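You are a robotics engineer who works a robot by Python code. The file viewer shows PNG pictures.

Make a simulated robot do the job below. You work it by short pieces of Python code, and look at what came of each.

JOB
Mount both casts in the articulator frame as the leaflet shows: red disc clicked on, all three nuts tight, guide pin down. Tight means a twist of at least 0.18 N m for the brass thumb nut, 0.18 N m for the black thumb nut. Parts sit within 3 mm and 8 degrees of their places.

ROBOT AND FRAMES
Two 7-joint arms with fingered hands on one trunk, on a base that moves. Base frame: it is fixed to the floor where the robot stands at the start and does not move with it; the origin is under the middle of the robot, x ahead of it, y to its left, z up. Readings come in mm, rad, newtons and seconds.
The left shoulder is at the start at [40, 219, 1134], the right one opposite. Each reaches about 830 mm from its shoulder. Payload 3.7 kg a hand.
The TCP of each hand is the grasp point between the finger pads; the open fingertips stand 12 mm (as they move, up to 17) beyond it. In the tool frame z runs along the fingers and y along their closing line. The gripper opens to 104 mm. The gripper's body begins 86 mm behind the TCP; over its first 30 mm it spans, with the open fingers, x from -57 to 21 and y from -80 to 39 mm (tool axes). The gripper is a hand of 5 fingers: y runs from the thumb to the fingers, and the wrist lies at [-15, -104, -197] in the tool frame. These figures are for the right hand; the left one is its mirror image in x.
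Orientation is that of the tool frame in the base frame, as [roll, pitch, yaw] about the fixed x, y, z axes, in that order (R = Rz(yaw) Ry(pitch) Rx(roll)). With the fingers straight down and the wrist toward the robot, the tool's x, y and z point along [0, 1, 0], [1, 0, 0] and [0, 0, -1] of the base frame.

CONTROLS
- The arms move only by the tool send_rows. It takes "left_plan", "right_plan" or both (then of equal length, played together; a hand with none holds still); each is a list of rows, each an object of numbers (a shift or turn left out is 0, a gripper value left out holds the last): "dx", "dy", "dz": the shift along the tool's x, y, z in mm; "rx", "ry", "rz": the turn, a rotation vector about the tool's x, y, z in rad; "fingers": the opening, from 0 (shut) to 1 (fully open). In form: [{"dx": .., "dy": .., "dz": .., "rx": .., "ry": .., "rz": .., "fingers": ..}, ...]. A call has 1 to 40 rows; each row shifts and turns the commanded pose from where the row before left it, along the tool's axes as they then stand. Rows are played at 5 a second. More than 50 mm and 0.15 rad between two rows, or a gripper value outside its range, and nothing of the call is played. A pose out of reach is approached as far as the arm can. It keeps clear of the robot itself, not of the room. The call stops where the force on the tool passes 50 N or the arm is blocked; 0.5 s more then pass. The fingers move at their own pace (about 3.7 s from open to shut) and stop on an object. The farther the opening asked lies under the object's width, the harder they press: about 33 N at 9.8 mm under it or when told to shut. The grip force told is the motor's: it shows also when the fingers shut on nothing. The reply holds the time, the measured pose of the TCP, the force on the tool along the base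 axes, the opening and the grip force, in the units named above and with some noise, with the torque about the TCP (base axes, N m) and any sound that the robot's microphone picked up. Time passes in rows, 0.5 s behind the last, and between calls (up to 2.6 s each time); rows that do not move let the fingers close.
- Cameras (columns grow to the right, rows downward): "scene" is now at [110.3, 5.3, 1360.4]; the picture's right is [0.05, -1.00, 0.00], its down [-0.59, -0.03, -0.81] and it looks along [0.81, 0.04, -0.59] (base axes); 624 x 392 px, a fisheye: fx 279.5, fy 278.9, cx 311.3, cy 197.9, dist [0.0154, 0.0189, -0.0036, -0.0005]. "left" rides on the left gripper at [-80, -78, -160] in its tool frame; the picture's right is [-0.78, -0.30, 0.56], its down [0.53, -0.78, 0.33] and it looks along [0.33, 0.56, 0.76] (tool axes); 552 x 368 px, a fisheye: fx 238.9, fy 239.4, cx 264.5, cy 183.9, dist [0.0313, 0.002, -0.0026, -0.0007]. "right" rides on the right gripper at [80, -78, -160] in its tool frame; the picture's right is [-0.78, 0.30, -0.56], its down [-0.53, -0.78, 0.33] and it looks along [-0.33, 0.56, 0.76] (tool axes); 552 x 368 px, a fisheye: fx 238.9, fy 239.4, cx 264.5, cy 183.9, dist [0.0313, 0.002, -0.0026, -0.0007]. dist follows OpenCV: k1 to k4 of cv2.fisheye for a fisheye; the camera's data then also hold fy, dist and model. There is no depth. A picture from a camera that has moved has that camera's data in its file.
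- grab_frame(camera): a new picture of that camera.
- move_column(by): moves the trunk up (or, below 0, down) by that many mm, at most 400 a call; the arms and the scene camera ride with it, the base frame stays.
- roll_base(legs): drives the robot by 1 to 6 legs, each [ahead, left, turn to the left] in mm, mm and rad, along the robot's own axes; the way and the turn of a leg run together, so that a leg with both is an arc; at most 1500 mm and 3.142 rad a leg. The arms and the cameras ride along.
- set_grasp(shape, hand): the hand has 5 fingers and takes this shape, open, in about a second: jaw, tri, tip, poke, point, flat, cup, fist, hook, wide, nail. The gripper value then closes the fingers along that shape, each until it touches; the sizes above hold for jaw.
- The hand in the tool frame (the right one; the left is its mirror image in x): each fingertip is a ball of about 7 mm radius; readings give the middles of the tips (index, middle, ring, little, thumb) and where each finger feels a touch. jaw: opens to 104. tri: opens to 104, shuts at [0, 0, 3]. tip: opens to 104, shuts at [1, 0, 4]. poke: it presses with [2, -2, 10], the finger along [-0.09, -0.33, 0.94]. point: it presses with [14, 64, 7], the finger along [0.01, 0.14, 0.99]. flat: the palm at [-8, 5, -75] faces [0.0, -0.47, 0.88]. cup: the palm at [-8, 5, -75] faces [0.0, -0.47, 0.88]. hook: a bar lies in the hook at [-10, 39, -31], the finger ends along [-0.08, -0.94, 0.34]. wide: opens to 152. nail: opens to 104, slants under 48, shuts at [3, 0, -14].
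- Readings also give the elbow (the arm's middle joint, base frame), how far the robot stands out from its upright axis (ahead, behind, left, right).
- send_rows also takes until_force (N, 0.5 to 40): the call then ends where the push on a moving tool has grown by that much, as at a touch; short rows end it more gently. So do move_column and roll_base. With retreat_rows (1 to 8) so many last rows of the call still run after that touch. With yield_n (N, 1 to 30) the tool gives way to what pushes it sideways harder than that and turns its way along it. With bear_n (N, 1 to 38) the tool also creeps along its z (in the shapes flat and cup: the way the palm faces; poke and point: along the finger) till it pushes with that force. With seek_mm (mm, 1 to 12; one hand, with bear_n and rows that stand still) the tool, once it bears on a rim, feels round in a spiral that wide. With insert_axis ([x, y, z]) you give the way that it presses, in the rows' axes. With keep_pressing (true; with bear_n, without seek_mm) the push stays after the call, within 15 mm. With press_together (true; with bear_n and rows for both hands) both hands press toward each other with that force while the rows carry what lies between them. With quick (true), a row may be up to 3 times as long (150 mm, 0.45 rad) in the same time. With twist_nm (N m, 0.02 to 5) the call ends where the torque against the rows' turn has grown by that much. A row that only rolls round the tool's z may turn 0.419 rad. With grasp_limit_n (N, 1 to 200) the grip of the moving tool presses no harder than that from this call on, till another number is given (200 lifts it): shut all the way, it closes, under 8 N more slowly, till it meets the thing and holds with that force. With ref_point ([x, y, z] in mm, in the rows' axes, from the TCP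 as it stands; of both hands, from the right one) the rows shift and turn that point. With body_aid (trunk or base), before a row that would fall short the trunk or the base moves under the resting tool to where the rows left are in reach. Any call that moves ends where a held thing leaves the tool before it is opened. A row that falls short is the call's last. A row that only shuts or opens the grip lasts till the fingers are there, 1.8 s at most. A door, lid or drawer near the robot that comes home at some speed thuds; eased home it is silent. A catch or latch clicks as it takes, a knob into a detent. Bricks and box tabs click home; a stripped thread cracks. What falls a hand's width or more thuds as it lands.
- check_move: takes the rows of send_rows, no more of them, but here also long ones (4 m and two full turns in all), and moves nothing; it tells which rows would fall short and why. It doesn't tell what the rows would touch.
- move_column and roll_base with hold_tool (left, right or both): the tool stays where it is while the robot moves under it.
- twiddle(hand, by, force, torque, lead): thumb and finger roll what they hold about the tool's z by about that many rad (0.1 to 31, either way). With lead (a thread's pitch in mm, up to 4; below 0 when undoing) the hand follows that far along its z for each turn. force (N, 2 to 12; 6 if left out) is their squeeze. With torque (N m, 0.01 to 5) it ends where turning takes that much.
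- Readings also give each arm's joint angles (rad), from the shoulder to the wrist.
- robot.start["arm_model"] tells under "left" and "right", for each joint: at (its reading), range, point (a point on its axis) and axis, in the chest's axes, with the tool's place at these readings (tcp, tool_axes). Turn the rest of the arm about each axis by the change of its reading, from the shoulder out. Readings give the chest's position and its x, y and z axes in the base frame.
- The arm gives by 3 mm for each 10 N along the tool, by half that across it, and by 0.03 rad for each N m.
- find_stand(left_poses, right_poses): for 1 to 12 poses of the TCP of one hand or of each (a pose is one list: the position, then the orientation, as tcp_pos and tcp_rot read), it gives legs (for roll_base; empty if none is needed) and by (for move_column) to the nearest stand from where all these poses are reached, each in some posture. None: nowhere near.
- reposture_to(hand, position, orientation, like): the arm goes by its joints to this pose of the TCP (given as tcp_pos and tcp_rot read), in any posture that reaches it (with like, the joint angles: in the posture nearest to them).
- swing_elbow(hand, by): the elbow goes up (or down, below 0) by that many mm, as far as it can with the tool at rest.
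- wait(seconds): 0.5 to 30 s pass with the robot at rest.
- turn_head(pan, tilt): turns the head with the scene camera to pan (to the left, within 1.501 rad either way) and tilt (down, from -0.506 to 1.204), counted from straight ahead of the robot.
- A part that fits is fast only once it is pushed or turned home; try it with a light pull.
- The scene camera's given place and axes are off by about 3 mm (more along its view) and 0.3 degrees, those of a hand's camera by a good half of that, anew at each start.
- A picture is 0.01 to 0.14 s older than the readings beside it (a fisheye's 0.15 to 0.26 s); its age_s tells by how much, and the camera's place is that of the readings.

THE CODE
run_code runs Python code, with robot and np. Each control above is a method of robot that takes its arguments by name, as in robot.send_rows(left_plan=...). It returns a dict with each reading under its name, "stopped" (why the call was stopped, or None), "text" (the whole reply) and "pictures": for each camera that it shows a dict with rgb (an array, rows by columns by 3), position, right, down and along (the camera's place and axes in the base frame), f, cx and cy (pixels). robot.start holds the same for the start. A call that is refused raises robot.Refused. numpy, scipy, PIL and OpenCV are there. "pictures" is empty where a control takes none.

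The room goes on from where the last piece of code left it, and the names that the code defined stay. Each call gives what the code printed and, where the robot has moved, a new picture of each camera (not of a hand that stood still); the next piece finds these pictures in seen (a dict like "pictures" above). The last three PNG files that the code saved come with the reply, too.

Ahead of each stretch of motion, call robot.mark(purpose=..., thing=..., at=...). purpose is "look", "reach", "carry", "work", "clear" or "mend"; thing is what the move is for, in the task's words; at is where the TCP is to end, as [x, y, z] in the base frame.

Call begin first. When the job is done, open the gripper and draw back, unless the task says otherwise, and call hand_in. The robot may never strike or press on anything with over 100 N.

Request:
begin()

```text
The code runs in /workdir/runs/start0.
time: 0.0
left_tcp_pos: [495.5, 269.3, 1154.7]
left_tcp_rot: [-3.14, 0.001, 1.571]
left_wrist_force: [0.8, 1.0, -1.0]
left_torque: [0.01, 0.03, 0.0]
left_opening: 103.4
left_grasp_force: 0.1
left_shape: jaw
left_fingertips: [[-6.0, 58.0, 3.5], [10.8, 58.4, 3.8], [27.8, 60.0, 0.3], [44.3, 57.0, -19.0], [1.0, -58.7, 1.8]]
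left_joint angles: [1.477, 0.777, -0.628, 1.777, 1.108, -1.993, 0.653]
left_elbow: [272.2, 434.0, 1128.2]
right_tcp_pos: [454.3, -157.7, 1167.1]
right_tcp_rot: [-3.14, -0.001, 1.571]
right_wrist_force: [-0.6, 0.2, 0.4]
right_torque: [0.01, 0.0, 0.01]
right_opening: 103.9
right_grasp_force: 0.0
right_shape: jaw
right_fingertips: [[5.9, 57.5, 3.0], [-11.3, 58.6, 4.4], [-28.1, 58.5, 0.3], [-42.5, 56.9, -18.9], [0.1, -59.1, 2.7]]
right_joint angles: [1.731, 0.661, -0.937, 1.904, -1.85, 1.979, -2.079]
right_elbow: [296.1, -399.7, 1191.1]
trunk travel left (down, up): [-371.0, 100.0]
robot x, y, heading: [0.7, 0.5, 0.002]
stands out: [571.0, 361.0, 513.0, 476.0]
chest position: [1.6, 0.6, 1133.7]
chest axes: [[1.0, 0.0, -0.0022], [0.0, 1.0, -0.0004], [0.0022, 0.0004, 1.0]]
head pan, tilt: [0.054, 0.63]
at 0 s; pictures: scene, right, left
```

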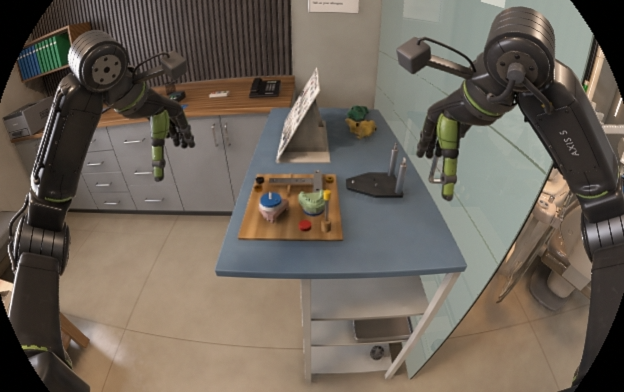

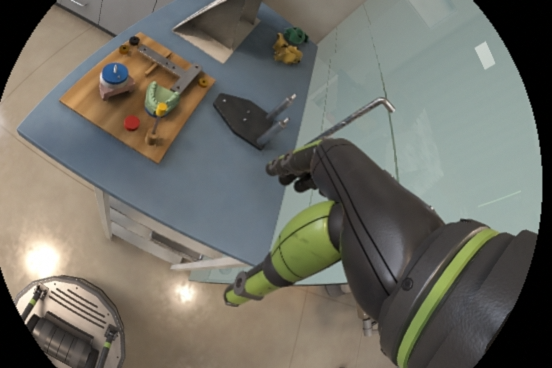

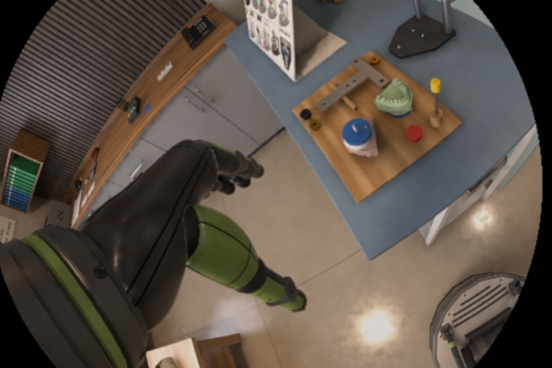

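```python
import numpy as np, cv2, json
from PIL import Image
S=robot.start
print(S.keys())
for k,p in S['pictures'].items():
    print(k,{a:(b if a!='rgb' else b.shape) for a,b in p.items()})
print(json.dumps(S['arm_model'],default=lambda x:np.array(x).tolist()))
def crop(p,x0,y0,x1,y1,s,name):
    im=Image.fromarray(p['rgb'] if isinstance(p,dict) else p).crop((x0,y0,x1,y1))
    im=im.resize((int((x1-x0)*s),int((y1-y0)*s)),Image.BICUBIC); im.save(name)
crop(S['pictures']['scene'],210,50,470,290,4.5,'a.png')
crop(S['pictures']['left'],220,0,500,220,4.5,'b.png')
crop(S['pictures']['right'],40,0,330,200,4.5,'c.png')
```

```text
dict_keys(['stopped', 'text', 'time', 'left_tcp_pos', 'left_tcp_rot', 'left_wrist_force', 'left_torque', 'left_opening', 'left_grasp_force', 'left_shape', 'left_fingertips', 'left_joint angles', 'left_elbow', 'right_tcp_pos', 'right_tcp_rot', 'right_wrist_force', 'right_torque', 'right_opening', 'right_grasp_force', 'right_shape', 'right_fingertips', 'right_joint angles', 'right_elbow', 'trunk travel left (down, up)', 'robot x, y, heading', 'stands out', 'chest position', 'chest axes', 'head pan, tilt', 'pictures', 'arm_model'])
scene {'position': array([ 110.3,    5.3, 1360.4]), 'right': array([ 5.480e-02, -9.985e-01,  3.000e-04]), 'down': array([-0.5905, -0.0326, -0.8063]), 'along': array([ 0.8051,  0.044 , -0.5914]), 'f': 279.5, 'cx': 311.3, 'cy': 197.9, 'fy': 278.9, 'dist': array([ 0.0154,  0.0189, -0.0036, -0.0005]), 'model': 'fisheye', 'age_s': 0.187, 'rgb': (392, 624, 3)}
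right {'position': array([ 376. ,  -77.3, 1328.4]), 'right': array([ 0.2968, -0.7765,  0.556 ]), 'down': array([-0.7778, -0.5343, -0.331 ]), 'along': array([ 0.554 , -0.3342, -0.7625]), 'f': 238.9, 'cx': 264.5, 'cy': 183.9, 'fy': 239.4, 'dist': array([ 0.0313,  0.002 , -0.0026, -0.0007]), 'model': 'fisheye', 'age_s': 0.205, 'rgb': (368, 552, 3)}
left {'position': array([ 417.9,  189.2, 1314.6]), 'right': array([-0.2954, -0.7772, -0.5557]), 'down': array([-0.7771,  0.5338, -0.3335]), 'along': array([ 0.5557,  0.3332, -0.7616]), 'f': 238.9, 'cx': 264.5, 'cy': 183.9, 'fy': 239.4, 'dist': array([ 0.0313,  0.002 , -0.0026, -0.0007]), 'model': 'fisheye', 'age_s': 0.181, 'rgb': (368, 552, 3)}
{"left": {"at": [1.4762, 0.77685, -0.62919, 1.77675, 1.10916, -1.99247, 0.65258], "range": [[-1.15192, 2.96706], [-0.40143, 2.56563], [-2.56563, 2.56563], [0.03491, 2.51327], [-2.86234, 2.86234], [-2.00713, 2.00713], [-3.00197, 3.00197]], "point": [[37.5, 150.2, 0.7], [37.5, 218.7, 0.8], [105.1, 285.4, -5.5], [272.5, 432.7, -4.7], [319.3, 392.7, 68.8], [385.0, 282.3, 220.9], [418.2, 282.4, 177.1]], "axis": [[0.0, -1.0, -0.0004], [0.0922, -0.0004, 0.9957], [-0.7101, -0.7011, 0.0655], [0.5101, -0.5763, -0.6385], [-0.3299, 0.5544, -0.7641], [-0.4839, -0.7943, -0.3674], [-0.6045, -0.0001, 0.7966]], "slides": [false, false, false, false, false, false, false], "tcp": [490.1, 267.4, 24.0], "tool_axes": [[0.0003, 1.0, 0.0004], [1.0, -0.0003, 0.0034], [0.0034, 0.0004, -1.0]]}, "right": {"at": [1.73137, 0.66096, -0.93689, 1.90398, -1.85022, 1.97903, -2.07886], "range": [[-1.15192, 2.96706], [-0.40143, 2.56563], [-2.56563, 2.56563], [0.03491, 2.51327], [-2.86234, 2.86234], [-2.00713, 2.00713], [-3.00197, 3.00197]], "point": [[37.5, -151.1, 0.6], [37.5, -219.6, 0.6], [111.7, -278.0, 12.7], [292.5, -401.6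, 54.4], [320.6, -333.9, 116.1], [343.7, -174.3, 232.9], [376.9, -174.3, 189.1]], "axis": [[0.0, -1.0, -0.0004], [0.1621, 0.0004, -0.9868], [0.779, -0.6139, 0.1277], [-0.4893, -0.4678, 0.736], [0.1158, 0.8016, 0.5865], [-0.6959, 0.4868, -0.528], [0.6045, 0.0002, -0.7966]], "slides": [false, false, false, false, false, false, false], "tcp": [448.8, -159.3, 36.0], "tool_axes": [[0.0001, 1.0, 0.0003], [1.0, -0.0001, 0.0034], [0.0034, 0.0003, -1.0]]}}
at 0 s; pictures: a.png, b.png, c.png
```

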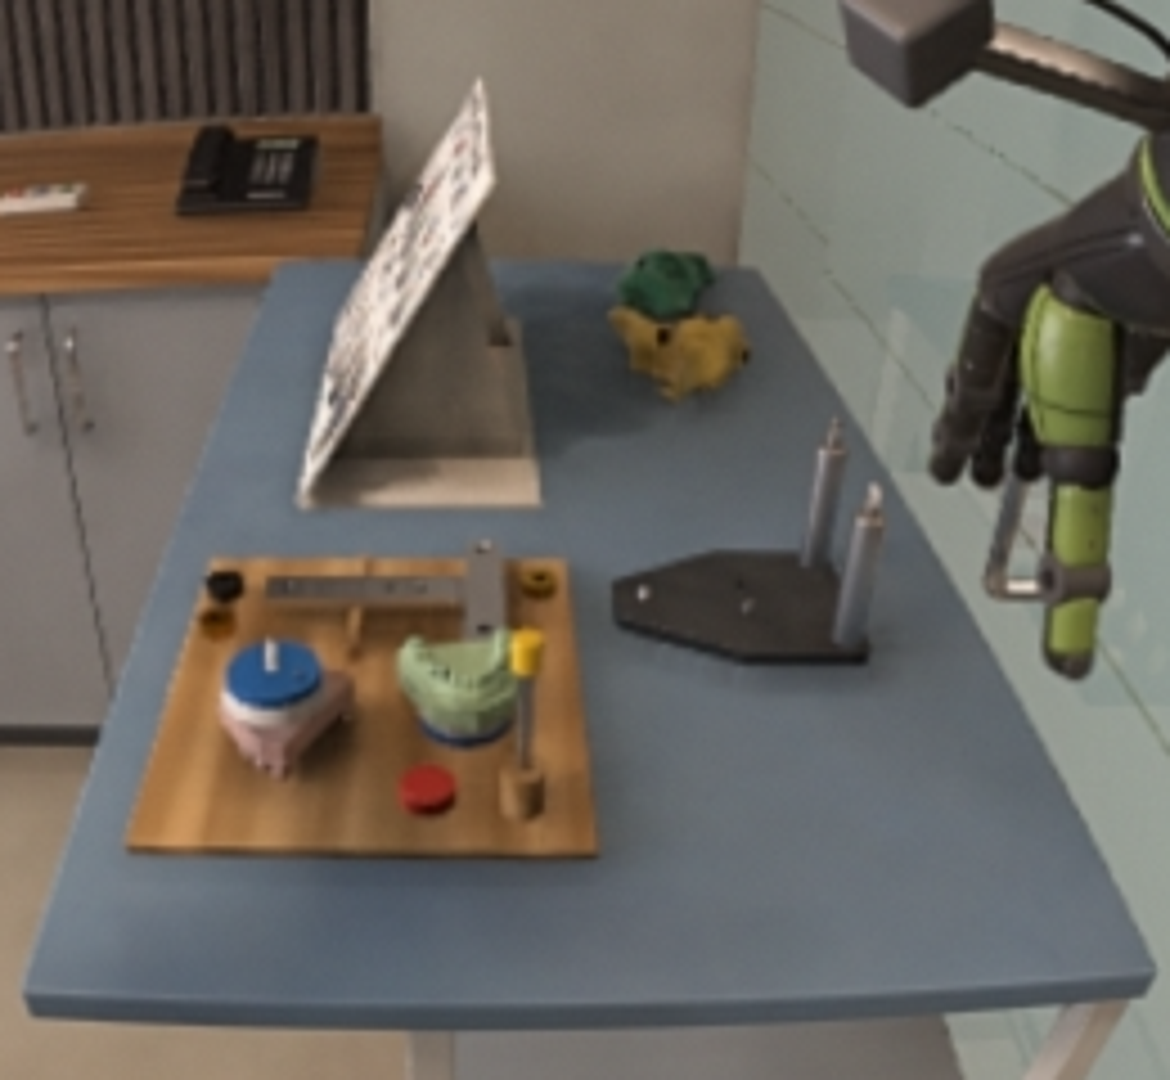

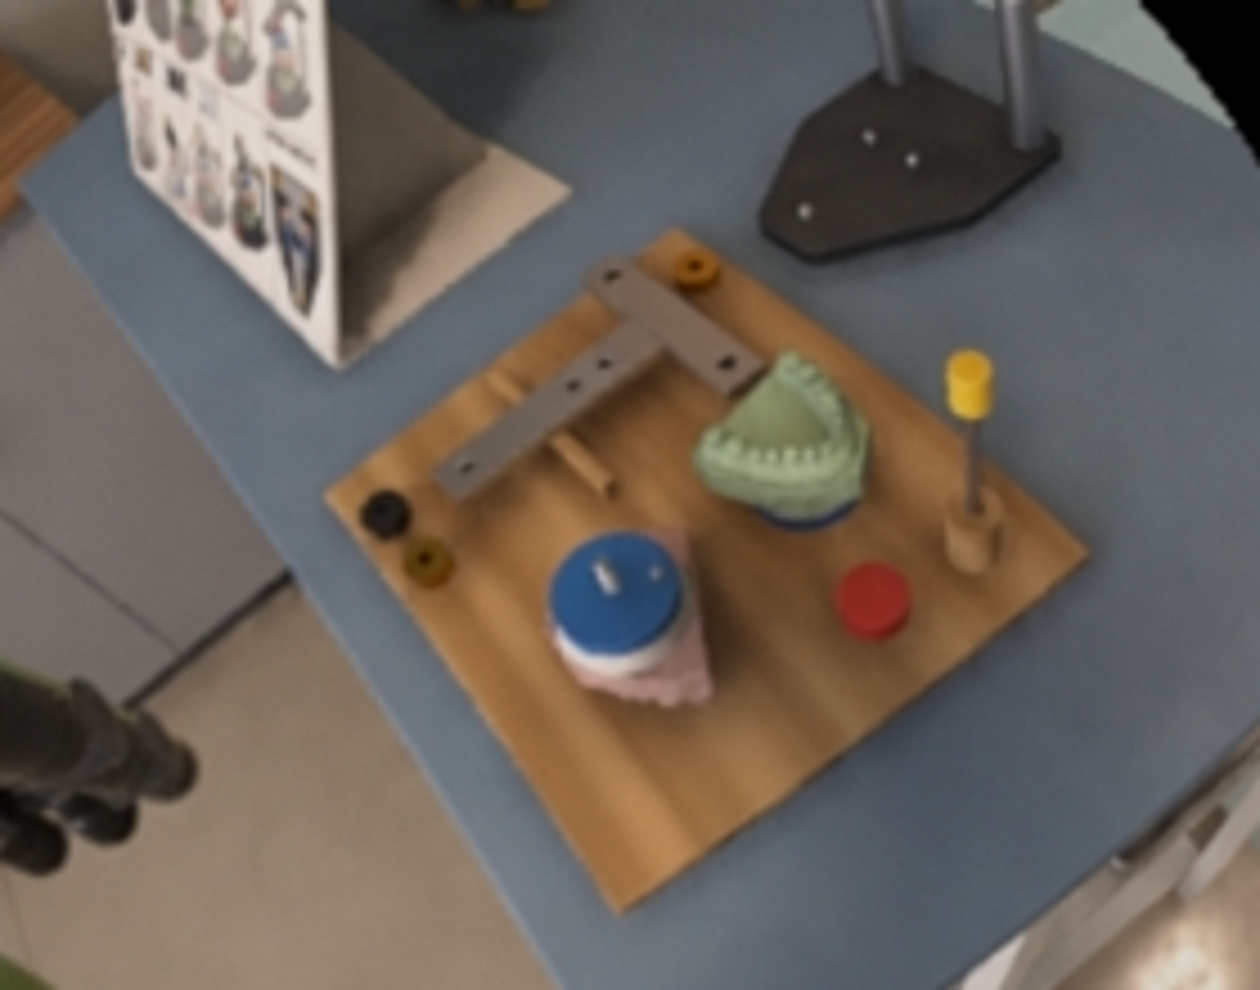

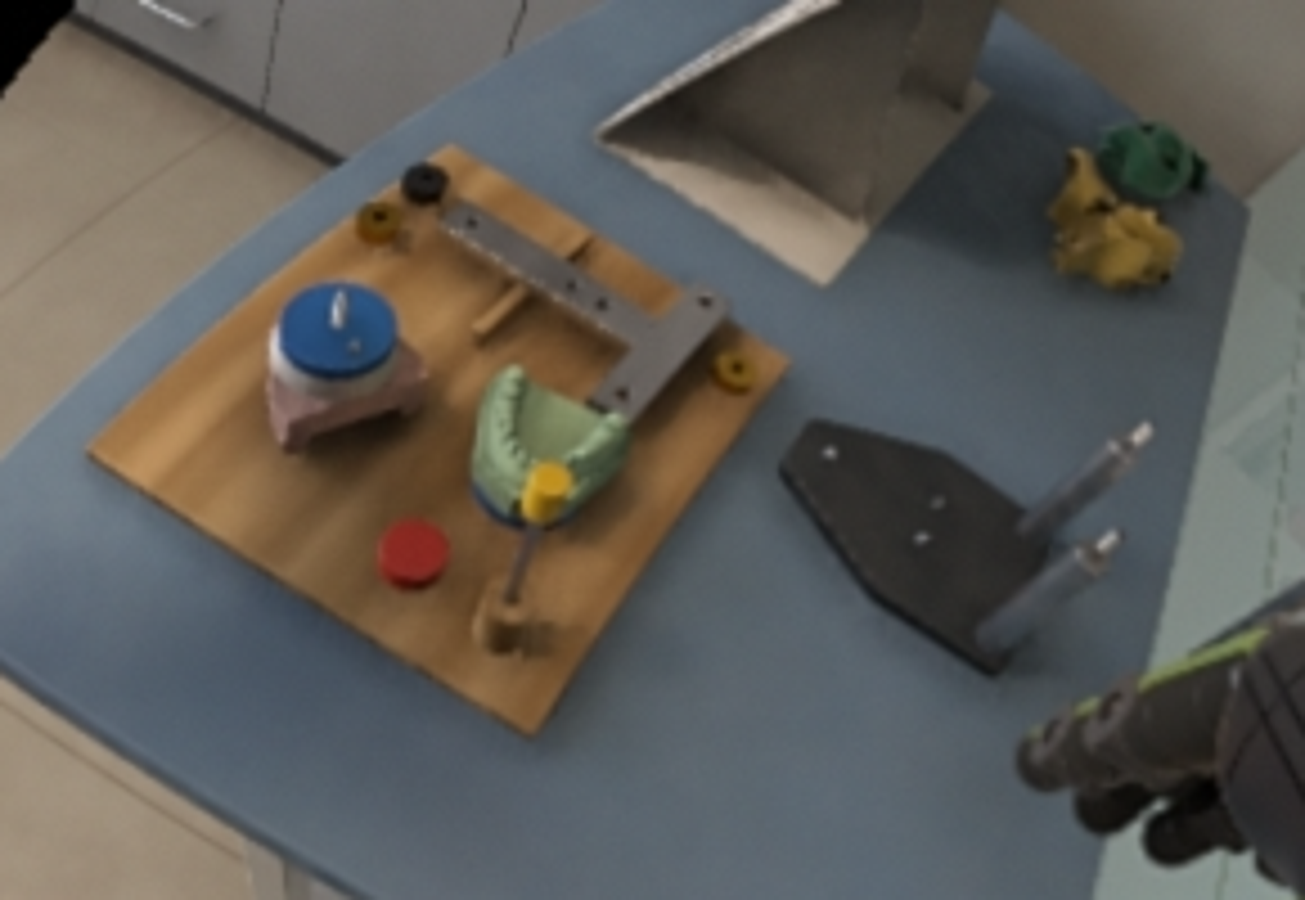

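```python
from scipy.spatial.transform import Rotation as Rot
from scipy.optimize import least_squares
np.set_printoptions(precision=2,suppress=True,linewidth=150)
def camR(p):
    M=np.array([p['right'],p['down'],p['along']]).T
    U,_,Vt=np.linalg.svd(M); return U@Vt
def ray(p,u,v):
    x=(u-p['cx'])/p['f']; y=(v-p['cy'])/p['fy']; td=np.hypot(x,y); k=p['dist']; t=td
    for _ in range(20):
        t=t-(t*(1+k[0]*t**2+k[1]*t**4+k[2]*t**6+k[3]*t**8)-td)/(1+3*k[0]*t**2+5*k[1]*t**4+7*k[2]*t**6+9*k[3]*t**8)
    d=np.array([np.sin(t)*x/max(td,1e-9),np.sin(t)*y/max(td,1e-9),np.cos(t)])
    return camR(p)@d
def proj(p,P):
    P=np.asarray(P,float); c=(P-p['position'])@camR(p)
    r=np.hypot(c[...,0],c[...,1]); t=np.arctan2(r,c[...,2]); k=p['dist']
    td=t*(1+k[0]*t**2+k[1]*t**4+k[2]*t**6+k[3]*t**8); r=np.maximum(r,1e-9)
    return np.stack([p['cx']+p['f']*td*c[...,0]/r,p['cy']+p['fy']*td*c[...,1]/r],-1)
def onz(p,u,v,z):
    d=ray(p,u,v); return p['position']+d*(z-p['position'][2])/d[2]
def tri(obs):
    A=np.zeros((3,3));b=np.zeros(3)
    for p,u,v in obs:
        d=ray(p,u,v);M=np.eye(3)-np.outer(d,d);A+=M;b+=M@p['position']
    X=np.linalg.solve(A,b)
    return X,[np.round(proj(p,X)-[u,v],1).tolist() for p,u,v in obs]
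P0=S['pictures']; sc,lf,rt=P0['scene'],P0['left'],P0['right']
def un(x,y,x0,y0,s): return (x0+(x+0.5)/s-0.5,y0+(y+0.5)/s-0.5)
A=lambda x,y:(sc,)+un(x,y,210,50,4.5)
B=lambda x,y:(lf,)+un(x,y,220,0,4.5)
C=lambda x,y:(rt,)+un(x,y,40,0,4.5)
pts={'tray nl':[A(127,850),B(622,910),C(88,452)],'tray nr':[A(598,853),B(1090,550),C(533,735)],'tray fl':[A(212,560),B(326,495),C(450,145)],'tray fr':[A(568,560),B(677,228),C(790,360)],
'red':[A(427,785),B(874,597),C(413,550)],'pin top':[A(527,638),B(969,370),C(547,483)],'black':[A(224,580),B(386,512),C(424,180)],'brass1':[A(217,618),B(426,558),C(378,218)],'brass2':[A(538,577),B(695,265),C(735,368)],
'stud top':[A(271,642),B(601,567),C(340,292)],'ball':[A(643,593),B(805,210),C(829,452)],'peg1':[A(747,604),B(911,159),C(922,538)],'peg2':[A(741,582),B(870,136),C(937,501)],
'post1':[A(875,487),C(1112,538)],'post2':[A(836,422),C(1146,428)],'leaf bl':[A(301,503),B(340,370),C(597,133)],'leaf base':[A(541,503),B(571,188),C(826,285)],
'hole f':[A(288,587),B(465,467),C(471,221)],'hole a':[A(485,546),B(612,274),C(706,300)],'hole b':[A(486,629),B(727,362),C(622,393)],'hole c':[A(392,587),B(573,385),C(571,286)],'hole d':[A(420,587),B(604,363),C(601,303)]}
for k,o in pts.items(): print(k,*tri(o))
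```

```text
tray nl [575.01 212.06 890.23] [[-0.9, -0.5], [0.0, -0.7], [0.1, 1.2]]
tray nr [586.81 -41.92 893.05] [[-0.5, -0.6], [-0.2, 0.2], [0.3, 1.0]]
tray fl [870.49 228.32 892.11] [[-0.9, -0.2], [0.3, -0.6], [0.2, 0.7]]
tray fr [881.11 -27.72 893.88] [[-1.2, -0.3], [0.2, -0.3], [0.7, 1.0]]
red [622.71  51.46 904.23] [[-0.6, -0.3], [-0.2, -0.6], [0.0, 1.0]]
pin top [ 619.28    0.36 1006.21] [[-0.7, -0.2], [0.2, -0.1], [0.5, 0.5]]
black [814.78 205.05 909.85] [[-0.8, 0.0], [0.2, -0.8], [0.1, 0.5]]
brass1 [774.31 201.84 907.14] [[-1.0, -0.3], [0.4, -0.4], [0.4, 0.6]]
brass2 [832.37  -7.64 908.79] [[-0.7, -0.2], [0.2, 0.0], [0.5, 0.5]]
stud top [672.25 143.43 961.73] [[-1.4, -0.3], [0.2, -1.2], [0.3, 1.4]]
ball [826.21 -79.08 903.63] [[-0.6, -0.5], [0.1, 0.2], [0.5, 0.7]]
peg1 [ 814.83 -149.37  904.28] [[-0.5, -0.2], [0.1, 0.1], [0.4, 0.5]]
peg2 [ 846.03 -147.85  903.94] [[-1.0, -0.7], [0.0, 0.3], [0.7, 1.2]]
post1 [ 779.47 -210.58 1015.69] [[-0.6, -0.1], [0.5, 0.6]]
post2 [ 882.32 -207.56 1011.29] [[-0.7, -0.2], [0.5, 0.7]]
leaf bl [960.83 177.7  889.44] [[-1.0, 0.1], [-0.1, -1.3], [-0.1, 1.0]]
leaf base [970.21  -9.71 889.96] [[-0.8, -0.0], [0.2, -0.2], [0.5, 0.4]]
hole f [801.72 159.05 915.37] [[-1.2, -0.4], [0.4, -0.5], [0.5, 1.0]]
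hole a [853.69  30.15 918.32] [[-1.0, 0.0], [0.2, -0.6], [0.5, 0.6]]
hole b [760.88  25.62 914.6 ] [[-0.9, -0.5], [0.1, -0.1], [0.5, 1.0]]
hole c [804.61  89.72 915.17] [[-1.1, -0.3], [0.4, -0.2], [0.7, 0.7]]
hole d [804.87  70.45 915.93] [[-0.8, -0.3], [0.1, -0.3], [0.4, 0.9]]
at 0 s; pictures: none, as the robot has not moved
```

```python
def topview(p,z,x0,x1,y0,y1,s,grid=100,name=None,rgb=None):
    # rows: x decreasing, cols: y decreasing
    xs=np.arange(x1,x0,-1/s); ys=np.arange(y1,y0,-1/s)
    X,Y=np.meshgrid(xs,ys,indexing='ij'); P=np.stack([X,Y,np.full_like(X,z)],-1)
    uv=proj(p,P).astype(np.float32)
    im=cv2.remap(p['rgb'] if rgb is None else rgb,uv[...,0],uv[...,1],cv2.INTER_CUBIC)
    im=np.ascontiguousarray(im)
    if grid:
        ov=im.copy()
        for x in np.arange(np.ceil(x0/grid)*grid,x1,grid):
            r=int(round((x1-x)*s)); cv2.line(ov,(0,r),(im.shape[1],r),(255,255,0),1)
        for y in np.arange(np.ceil(y0/grid)*grid,y1,grid):
            c=int(round((y1-y)*s)); cv2.line(ov,(c,0),(c,im.shape[0]),(255,255,0),1)
        im=cv2.addWeighted(im,0.72,ov,0.28,0)
        for x in np.arange(np.ceil(x0/grid)*grid,x1,grid):
            cv2.putText(im,str(int(x)),(2,int((x1-x)*s)-2),0,0.4,(255,255,255),1)
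        for y in np.arange(np.ceil(y0/grid)*grid,y1,grid):
            cv2.putText(im,str(int(y)),(int((y1-y)*s)+2,12),0,0.4,(255,255,255),1)
    if name: Image.fromarray(im).save(name)
    return im
topview(sc,0,-200,2400,-1000,1800,0.4,200,'a.png')
topview(sc,887,400,1700,-500,400,0.8,100,'b.png')
Image.fromarray(np.hstack([topview(lf,0,-400,2200,-600,1600,0.3,200),topview(rt,0,-400,2200,-1000,1200,0.3,200)])).save('c.png')
```

```text
at 0 s; pictures: a.png, b.png, c.png
```

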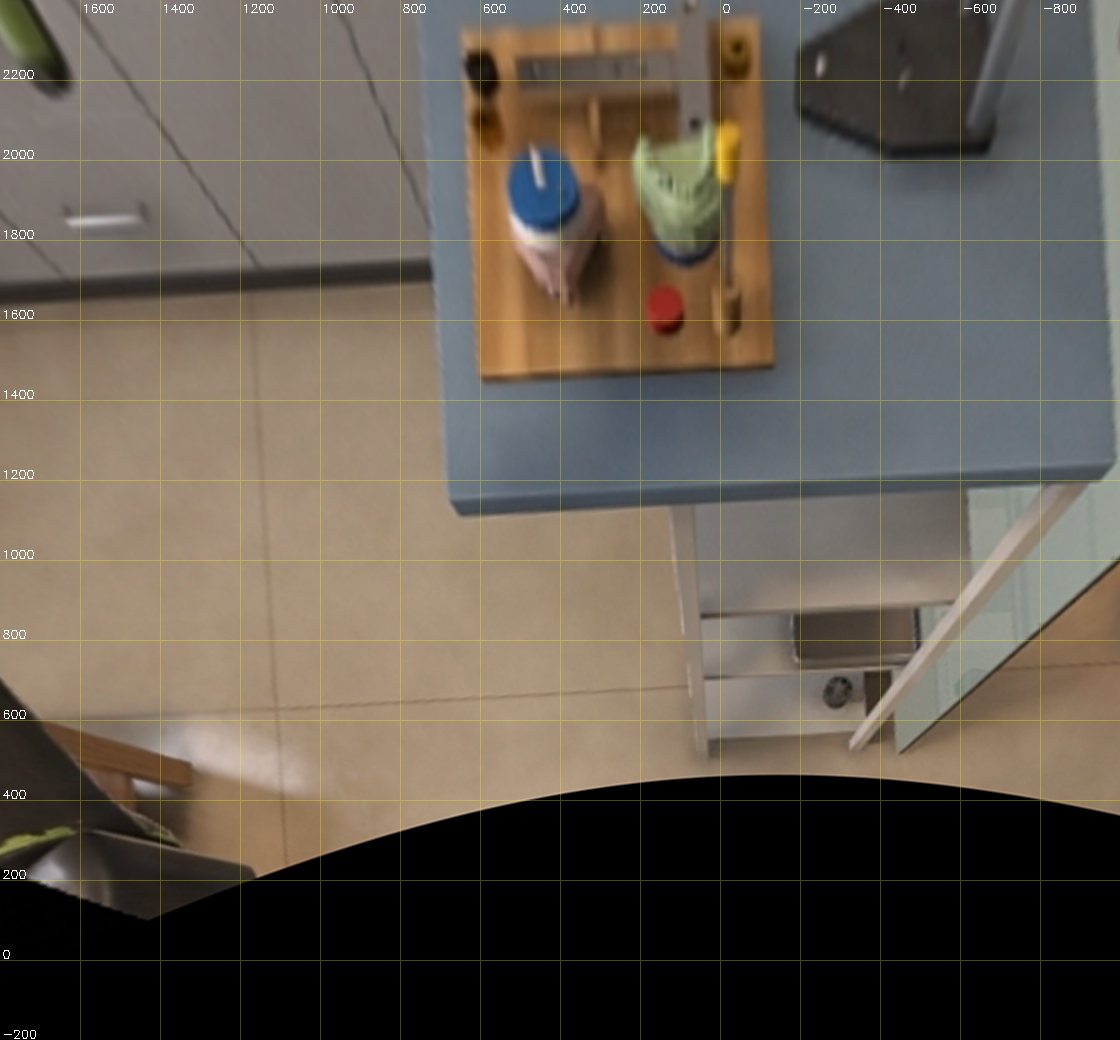

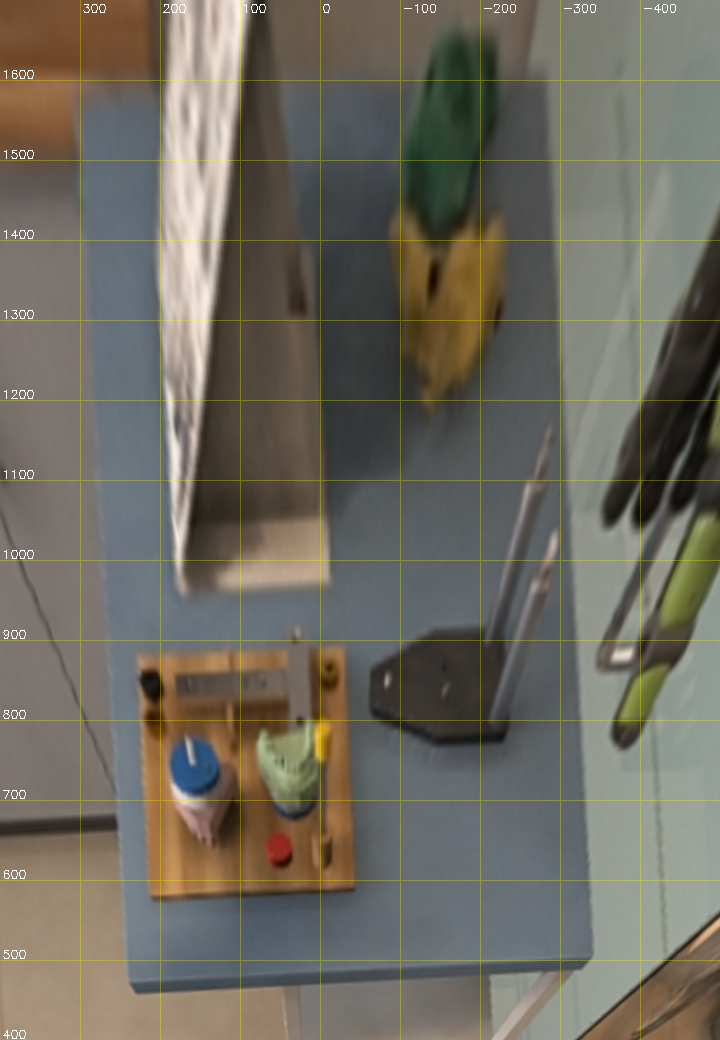

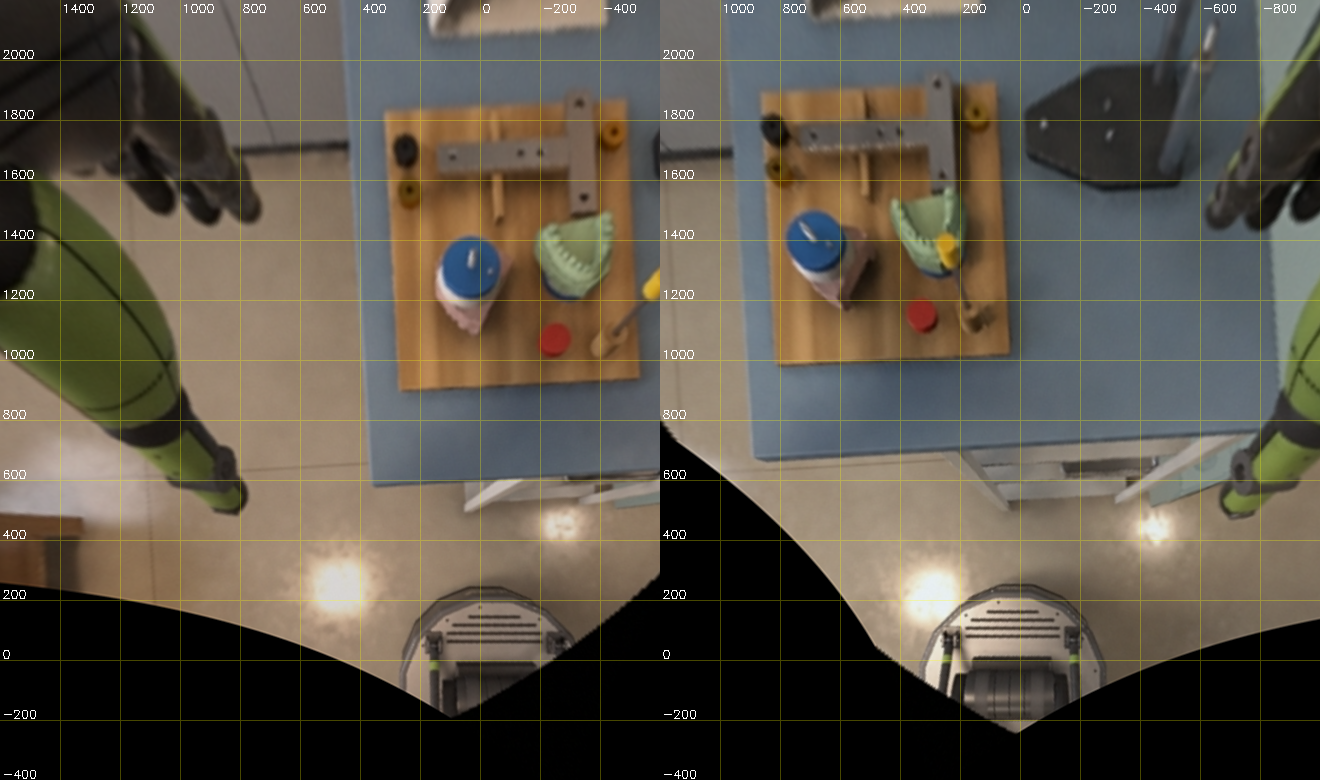

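```python
th=0.05
ex=np.array([np.cos(th),np.sin(th),0]); ey=np.array([-np.sin(th),np.cos(th),0])
def onplane(p,u,v,P,n):
    d=ray(p,u,v); return p['position']+d*np.dot(P-p['position'],n)/np.dot(d,n)
bl=np.array([960.8,177.7,889.4])
tn=onplane(*A(495,180),bl,ex); print('top near',tn)
print('top far',onz(*A(480,78),tn[2]))
print('bottom far', onz(*B(133,175),889))
for z in (0,450,700,800): print(z,onz(lf,147,350,z),onz(lf,192,338,z),onz(lf,240,334,z))
print('handle',tri([A(993,585),(rt,384,101)]))
AM=S['arm_model']
def fk(hand,q,full=False):
    m=AM[hand]; R=np.eye(3); t=np.zeros(3); pts=[]
    for i in range(7):
        a=np.array(m['axis'][i]);a=a/np.linalg.norm(a);p=np.array(m['point'][i])
        pts.append(R@p+t)
        Ri=cv2.Rodrigues(a*(q[i]-m['at'][i]))[0]
        t=R@(p-Ri@p)+t; R=R@Ri
    T=np.array(m['tool_axes']).T
    U,_,Vt=np.linalg.svd(T);T=U@Vt
    if full: return R@np.array(m['tcp'])+t,R@T,np.array(pts)
    return R@np.array(m['tcp'])+t,R@T
for h in('left','right'):
    p,R,pp=fk(h,S[h+'_joint angles'],True); print(p,np.linalg.norm(pp[3]-pp[1]),np.linalg.norm(pp[5]-pp[3]), R.T@(pp[5]-p))
    for e in (0.035,0.3,0.6,1.0,1.5,2.5):
        q=list(S[h+'_joint angles']);q[3]=e;p,R,pp=fk(h,q,True);print(e,np.linalg.norm(pp[5]-pp[1]),end='; ')
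    print()
print([m for m in dir(robot) if not m.startswith('_')])
```

```text
top near [ 968.36   26.69 1145.43]
top far [1398.79   53.55 1145.43]
bottom far [1377.    209.49  889.  ]
0 [ 504.99 2615.32    0.  ] [ 529.15 1832.32    0.  ] [ 465.87 1322.56    0.  ]
450 [ 475.18 1784.84  450.  ] [ 491.07 1269.86  450.  ] [449.45 934.6  450.  ]
700 [ 458.62 1323.46  700.  ] [469.91 957.39 700.  ] [440.33 719.06 700.  ]
800 [ 451.99 1138.9   800.  ] [461.45 832.4  800.  ] [436.68 632.85 800.  ]
handle (array([  41.63,   71.18, 1420.11]), [[-322.1, -10.1], [94.5, -114.3]])
[490.08 267.71  24.73] 317.88558767853687 293.5502884714071 [  14.95 -104.43 -197.25]
0.035 610.7329291841919; 0.3 609.2574218291493; 0.6 594.7272916728804; 1.0 554.7146887788577; 1.5 473.9484539125881; 2.5 231.46163051085932; 
[ 448.78 -159.3    35.8 ] 317.87330866036945 293.5114648258854 [ -14.95 -104.43 -197.26]
0.035 610.677527946085; 0.3 609.2141630694802; 0.6 594.6987286849943; 1.0 554.7067391332248; 1.5 473.9667735781889; 2.5 231.5285197289233; 
['Refused', 'start']
at 0 s; pictures: none, as the robot has not moved
```

```python
def planeview(p,O,eu,ev,u0,u1,v0,v1,s,name=None,rgb=None):
    us=np.arange(u0,u1,1/s); vs=np.arange(v1,v0,-1/s)
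    V,U=np.meshgrid(vs,us,indexing='ij'); P=O+U[...,None]*eu+V[...,None]*ev
    uv=proj(p,P).astype(np.float32)
    im=cv2.remap(p['rgb'] if rgb is None else rgb,uv[...,0],uv[...,1],cv2.INTER_CUBIC)
    if name: Image.fromarray(im).save(name)
    return im
ev=(tn-bl);ev/=np.linalg.norm(ev)
def avg(cam,n=8):
    ps=[]
    for i in range(n):
        r=robot.grab_frame(camera=cam); ps.append(r['pictures'][cam])
    p=dict(ps[-1]); p['rgbf']=np.mean([q['rgb'].astype(np.float32) for q in ps],0); p['rgb']=np.clip(p['rgbf']+0.5,0,255).astype(np.uint8)
    for k in('position','right','down','along'): p[k]=np.mean([q[k] for q in ps],0)
    p['sd']=np.std([q['position'] for q in ps],0); p['t']=r.get('time')
    return p
r=robot.grab_frame(camera='left'); print(r['text'], r.keys())
l1=avg('left',6); print(l1['sd'],l1['t'],l1['position'])
planeview(l1,bl,-ex,ev,-440,20,-20,320,2.5,'a.png')
planeview(sc,bl,-ex,ev,-440,20,-20,320,2,'b.png')
d1=ray(*A(993,585));d2=ray(rt,384,101)
t=np.linalg.solve(np.array([d1[:2],-d2[:2]]).T,(rt['position']-sc['position'])[:2]);print(sc['position']+t[0]*d1,rt['position']+t[1]*d2)
```

```text
taken dict_keys(['stopped', 'text', 'taken', 'pictures'])
[0. 0. 0.] None [ 417.9  189.2 1314.6]
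[ 862.93 -344.96  898.04] [ 862.93 -344.96 1176.69]
at 0 s; pictures: a.png, b.png
```

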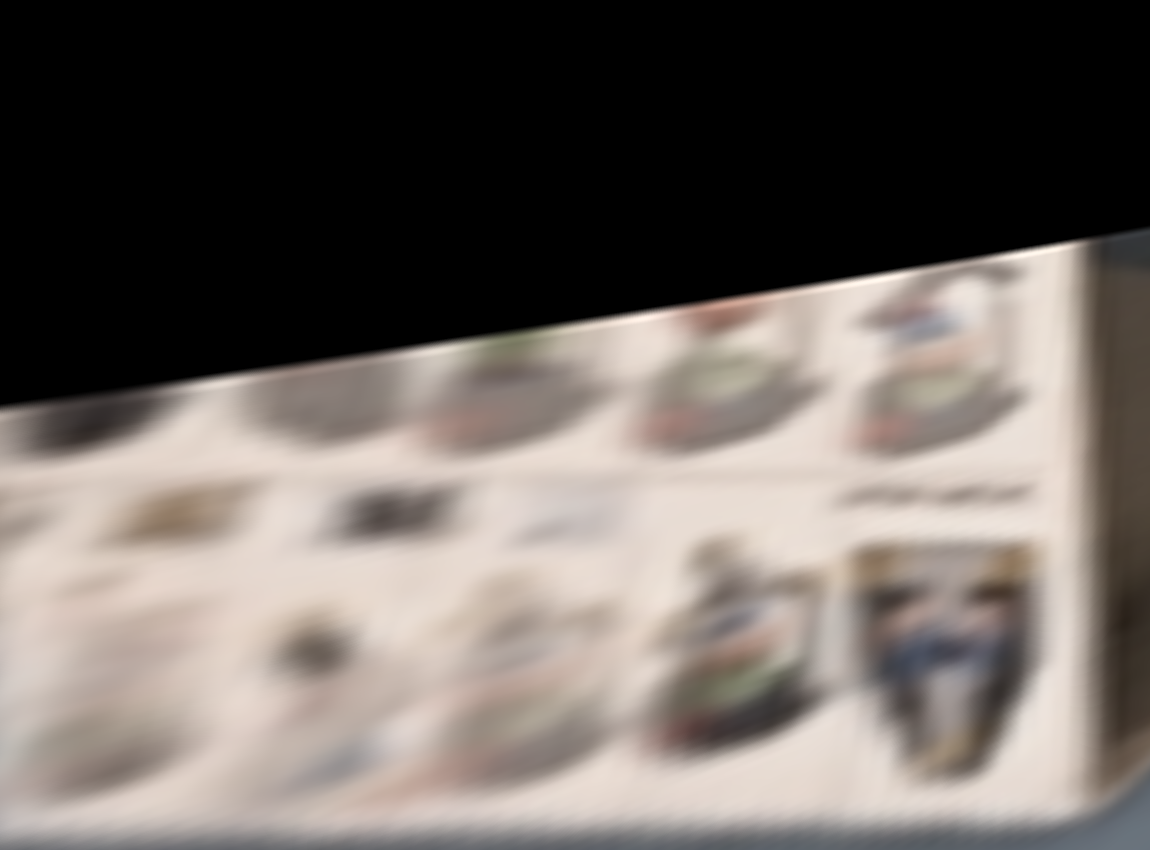

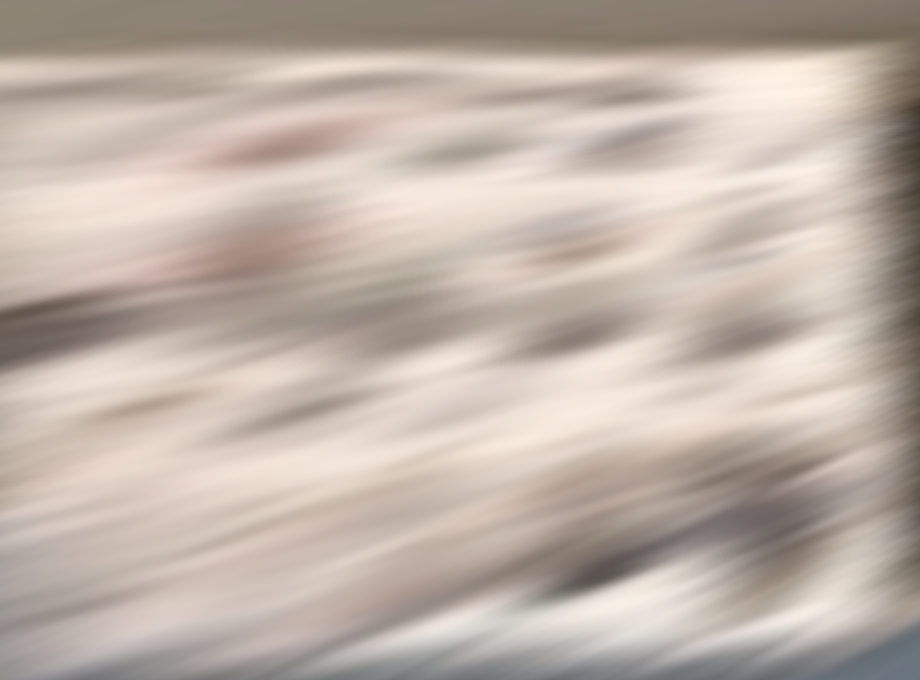

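```python
crop(lf,410,250,552,368,6,'a.png'); crop(rt,0,180,260,368,5,'b.png')
print('shelf leg',tri([(lf,427,244),(rt,110,234),(sc,311,381)]))
print('glass corner',tri([(rt,190,283),(sc,408,379)]))
for z in (150,200,250):
    print(z,[onz(lf,u,v,z)[:2] for u,v in[(500,272),(470,277),(445,295),(432,325),(431,350)]])
    print(z,[onz(rt,u,v,z)[:2] for u,v in[(30,278),(60,275),(90,282),(115,305),(126,340)]])
def Ryaw(y): # tool straight down, tool y at azimuth y
    return np.array([[-np.sin(y),np.cos(y),0],[np.cos(y),np.sin(y),0],[0,0,-1.]]).T
def chestT(x,y,h,z): return np.array([x,y,z]),Rot.from_euler('z',h).as_matrix()
def ik(hand,P,R,base,q0=None,w=0.02):
    c,Rc=chestT(*base); Pl=Rc.T@(np.array(P)-c); Rl=Rc.T@R
    rg=np.array(AM[hand]['range']); q0=np.array(S[hand+'_joint angles'] if q0 is None else q0)
    q0=np.clip(q0,rg[:,0]+0.031,rg[:,1]-0.031)
    def f(q):
        p,r=fk(hand,q); return np.r_[(p-Pl)/10,cv2.Rodrigues(r@Rl.T)[0].ravel()*20,w*(q-q0)]
    s=least_squares(f,q0,bounds=(rg[:,0]+0.03,rg[:,1]-0.03))
    p,r,pp=fk(hand,s.x,True)
    return s.x,np.linalg.norm(s.fun[:6])*10,(Rc@pp.T).T+c
d=np.radians
for base in [(215,0,-0.5,1190),(215,0,-0.3,1190)]:
    print(base)
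    q=None
    for n,P,y in [('red',(623,51,905),-20),('ball',(826,-79,910),-30),('lc',(700,35,930),15),('lc2',(830,-148,935),-87),('uc',(672,143,945),-50),('uc2',(830,-148,995),-12),('T',(805,50,915),3),('T2',(832,-185,1005),3),('n1',(774,202,905),-20),('p1',(882,-208,1020),-45),('p2',(780,-210,1020),-45),('pin',(826,-79,1125),-30)]:
        q,e,pp=ik('left',P,Ryaw(d(y)),base,q); print(n,q,round(e,1),pp[3],round(np.linalg.norm(pp[5]-pp[1])))
```

```text
shelf leg (array([511.9 ,  43.01,   2.35]), [[0.3, -2.7], [-0.0, 2.6], [-3.1, -0.2]])
glass corner (array([ 494.94, -425.18,   67.14]), [[-1.4, -1.0], [1.9, 0.1]])
150 [array([ 198.96, -166.17]), array([259.71, -34.07]), array([250.45,  99.55]), array([157.82, 204.42]), array([ 52.48, 249.86])]
150 [array([131.71, 264.23]), array([223.4 , 147.11]), array([269.5 ,  13.03]), array([ 232.61, -131.01]), array([ 104.99, -238.2 ])]
200 [array([ 208.36, -150.91]), array([266.5 , -24.49]), array([257.64, 103.4 ]), array([168.99, 203.77]), array([ 68.17, 247.26])]
200 [array([142.08, 249.74]), array([229.87, 137.59]), array([274.02,   9.19]), array([ 238.7 , -128.73]), array([ 116.49, -231.37])]
250 [array([ 217.76, -135.65]), array([273.29, -14.9 ]), array([264.83, 107.24]), array([180.15, 203.11]), array([ 83.86, 244.65])]
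250 [array([152.44, 235.25]), array([236.35, 128.06]), array([278.53,   5.36]), array([ 244.78, -126.45]), array([ 127.99, -224.54])]
(215, 0, -0.5, 1190)
red [ 0.12 -0.37  0.31  2.48 -0.27 -1.88 -0.41] 20.3 [349.2   51.17 897.54] 236
ball [ 0.64 -0.26  0.34  1.66 -0.23 -1.58 -0.37] 0.0 [493.29  12.87 955.46] 441
lc [ 0.3  -0.37  0.15  2.28 -0.77 -1.8   0.14] 0.0 [394.02  23.82 913.58] 293
lc2 [ 0.92 -0.01  0.17  1.13  0.44 -1.74 -0.99] 0.0 [ 585.59   46.74 1015.64] 536
uc [ 0.06  0.4   0.61  2.35  0.91 -1.98 -0.32] 0.0 [448.65 275.87 905.31] 274
uc2 [ 0.91  0.13 -0.39  1.5   0.06 -1.78  0.58] 0.0 [ 598.32   78.91 1012.64] 474
T [ 0.41  0.4  -0.08  1.96  0.07 -1.8   0.61] 0.0 [530.76 216.4  930.8 ] 374
T2 [ 1.19  0.22 -0.86  1.29  0.34 -1.79  1.13] 0.0 [ 638.46   79.93 1087.83] 512
n1 [-0.34  1.06  0.39  2.06  0.89 -1.2   0.42] 0.0 [ 459.24  435.09 1044.03] 349
p1 [ 1.34  0.33 -0.94  1.01  0.92 -1.27  0.24] 0.0 [ 658.04  107.02 1132.64] 554
p2 [ 1.24  0.42 -0.98  1.51  0.85 -1.45  0.58] 0.0 [ 657.21  139.48 1106.04] 472
pin [ 1.4   0.69 -0.86  1.61  0.98 -1.68  0.65] 0.0 [ 666.02  218.36 1160.  ] 453
(215, 0, -0.3, 1190)
red [ 0.72  0.93 -1.03  2.43  0.51 -1.57  1.19] 0.0 [ 523.28  388.4  1043.93] 251
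ball [ 1.04  0.44 -1.    1.45  0.69 -1.25  0.6 ] 0.0 [ 598.87  235.8  1051.85] 484
lc [ 1.24  0.73 -1.42  2.11  0.7  -1.83  1.81] 0.0 [ 600.23  315.56 1112.63] 336
lc2 [ 1.34  0.22 -1.22  0.78  1.65 -1.14 -0.8 ] 0.0 [ 623.96  156.14 1126.43] 580
uc [ 1.01  1.44 -1.16  2.22  1.27 -0.87  0.26] 0.0 [ 459.99  479.9  1166.03] 307
uc2 [ 1.41  0.24 -1.29  1.25  0.78 -1.42  1.06] 0.0 [ 627.78  159.23 1145.85] 518
T [ 1.19  0.78 -1.32  1.78  0.68 -1.44  1.34] 0.0 [ 591.36  332.18 1107.76] 416
T2 [ 1.54  0.04 -1.46  0.99  0.86 -1.47  1.31] 0.0 [ 616.37   95.71 1182.57] 556
n1 [ 0.96  1.33 -1.17  1.93  0.97 -0.91  0.7 ] 0.0 [ 482.67  464.14 1144.03] 380
p1 [ 1.49 -0.03 -1.11  0.55  1.11 -1.1   0.05] 0.0 [ 609.59   78.19 1176.04] 598
p2 [ 1.42  0.19 -1.24  1.26  1.01 -1.25  0.55] 0.0 [ 626.6   145.91 1151.43] 516
pin [ 1.55  0.44 -1.09  1.39  1.07 -1.51  0.61] 0.0 [ 632.08  225.87 1194.19] 495
at 0 s; pictures: a.png, b.png
```

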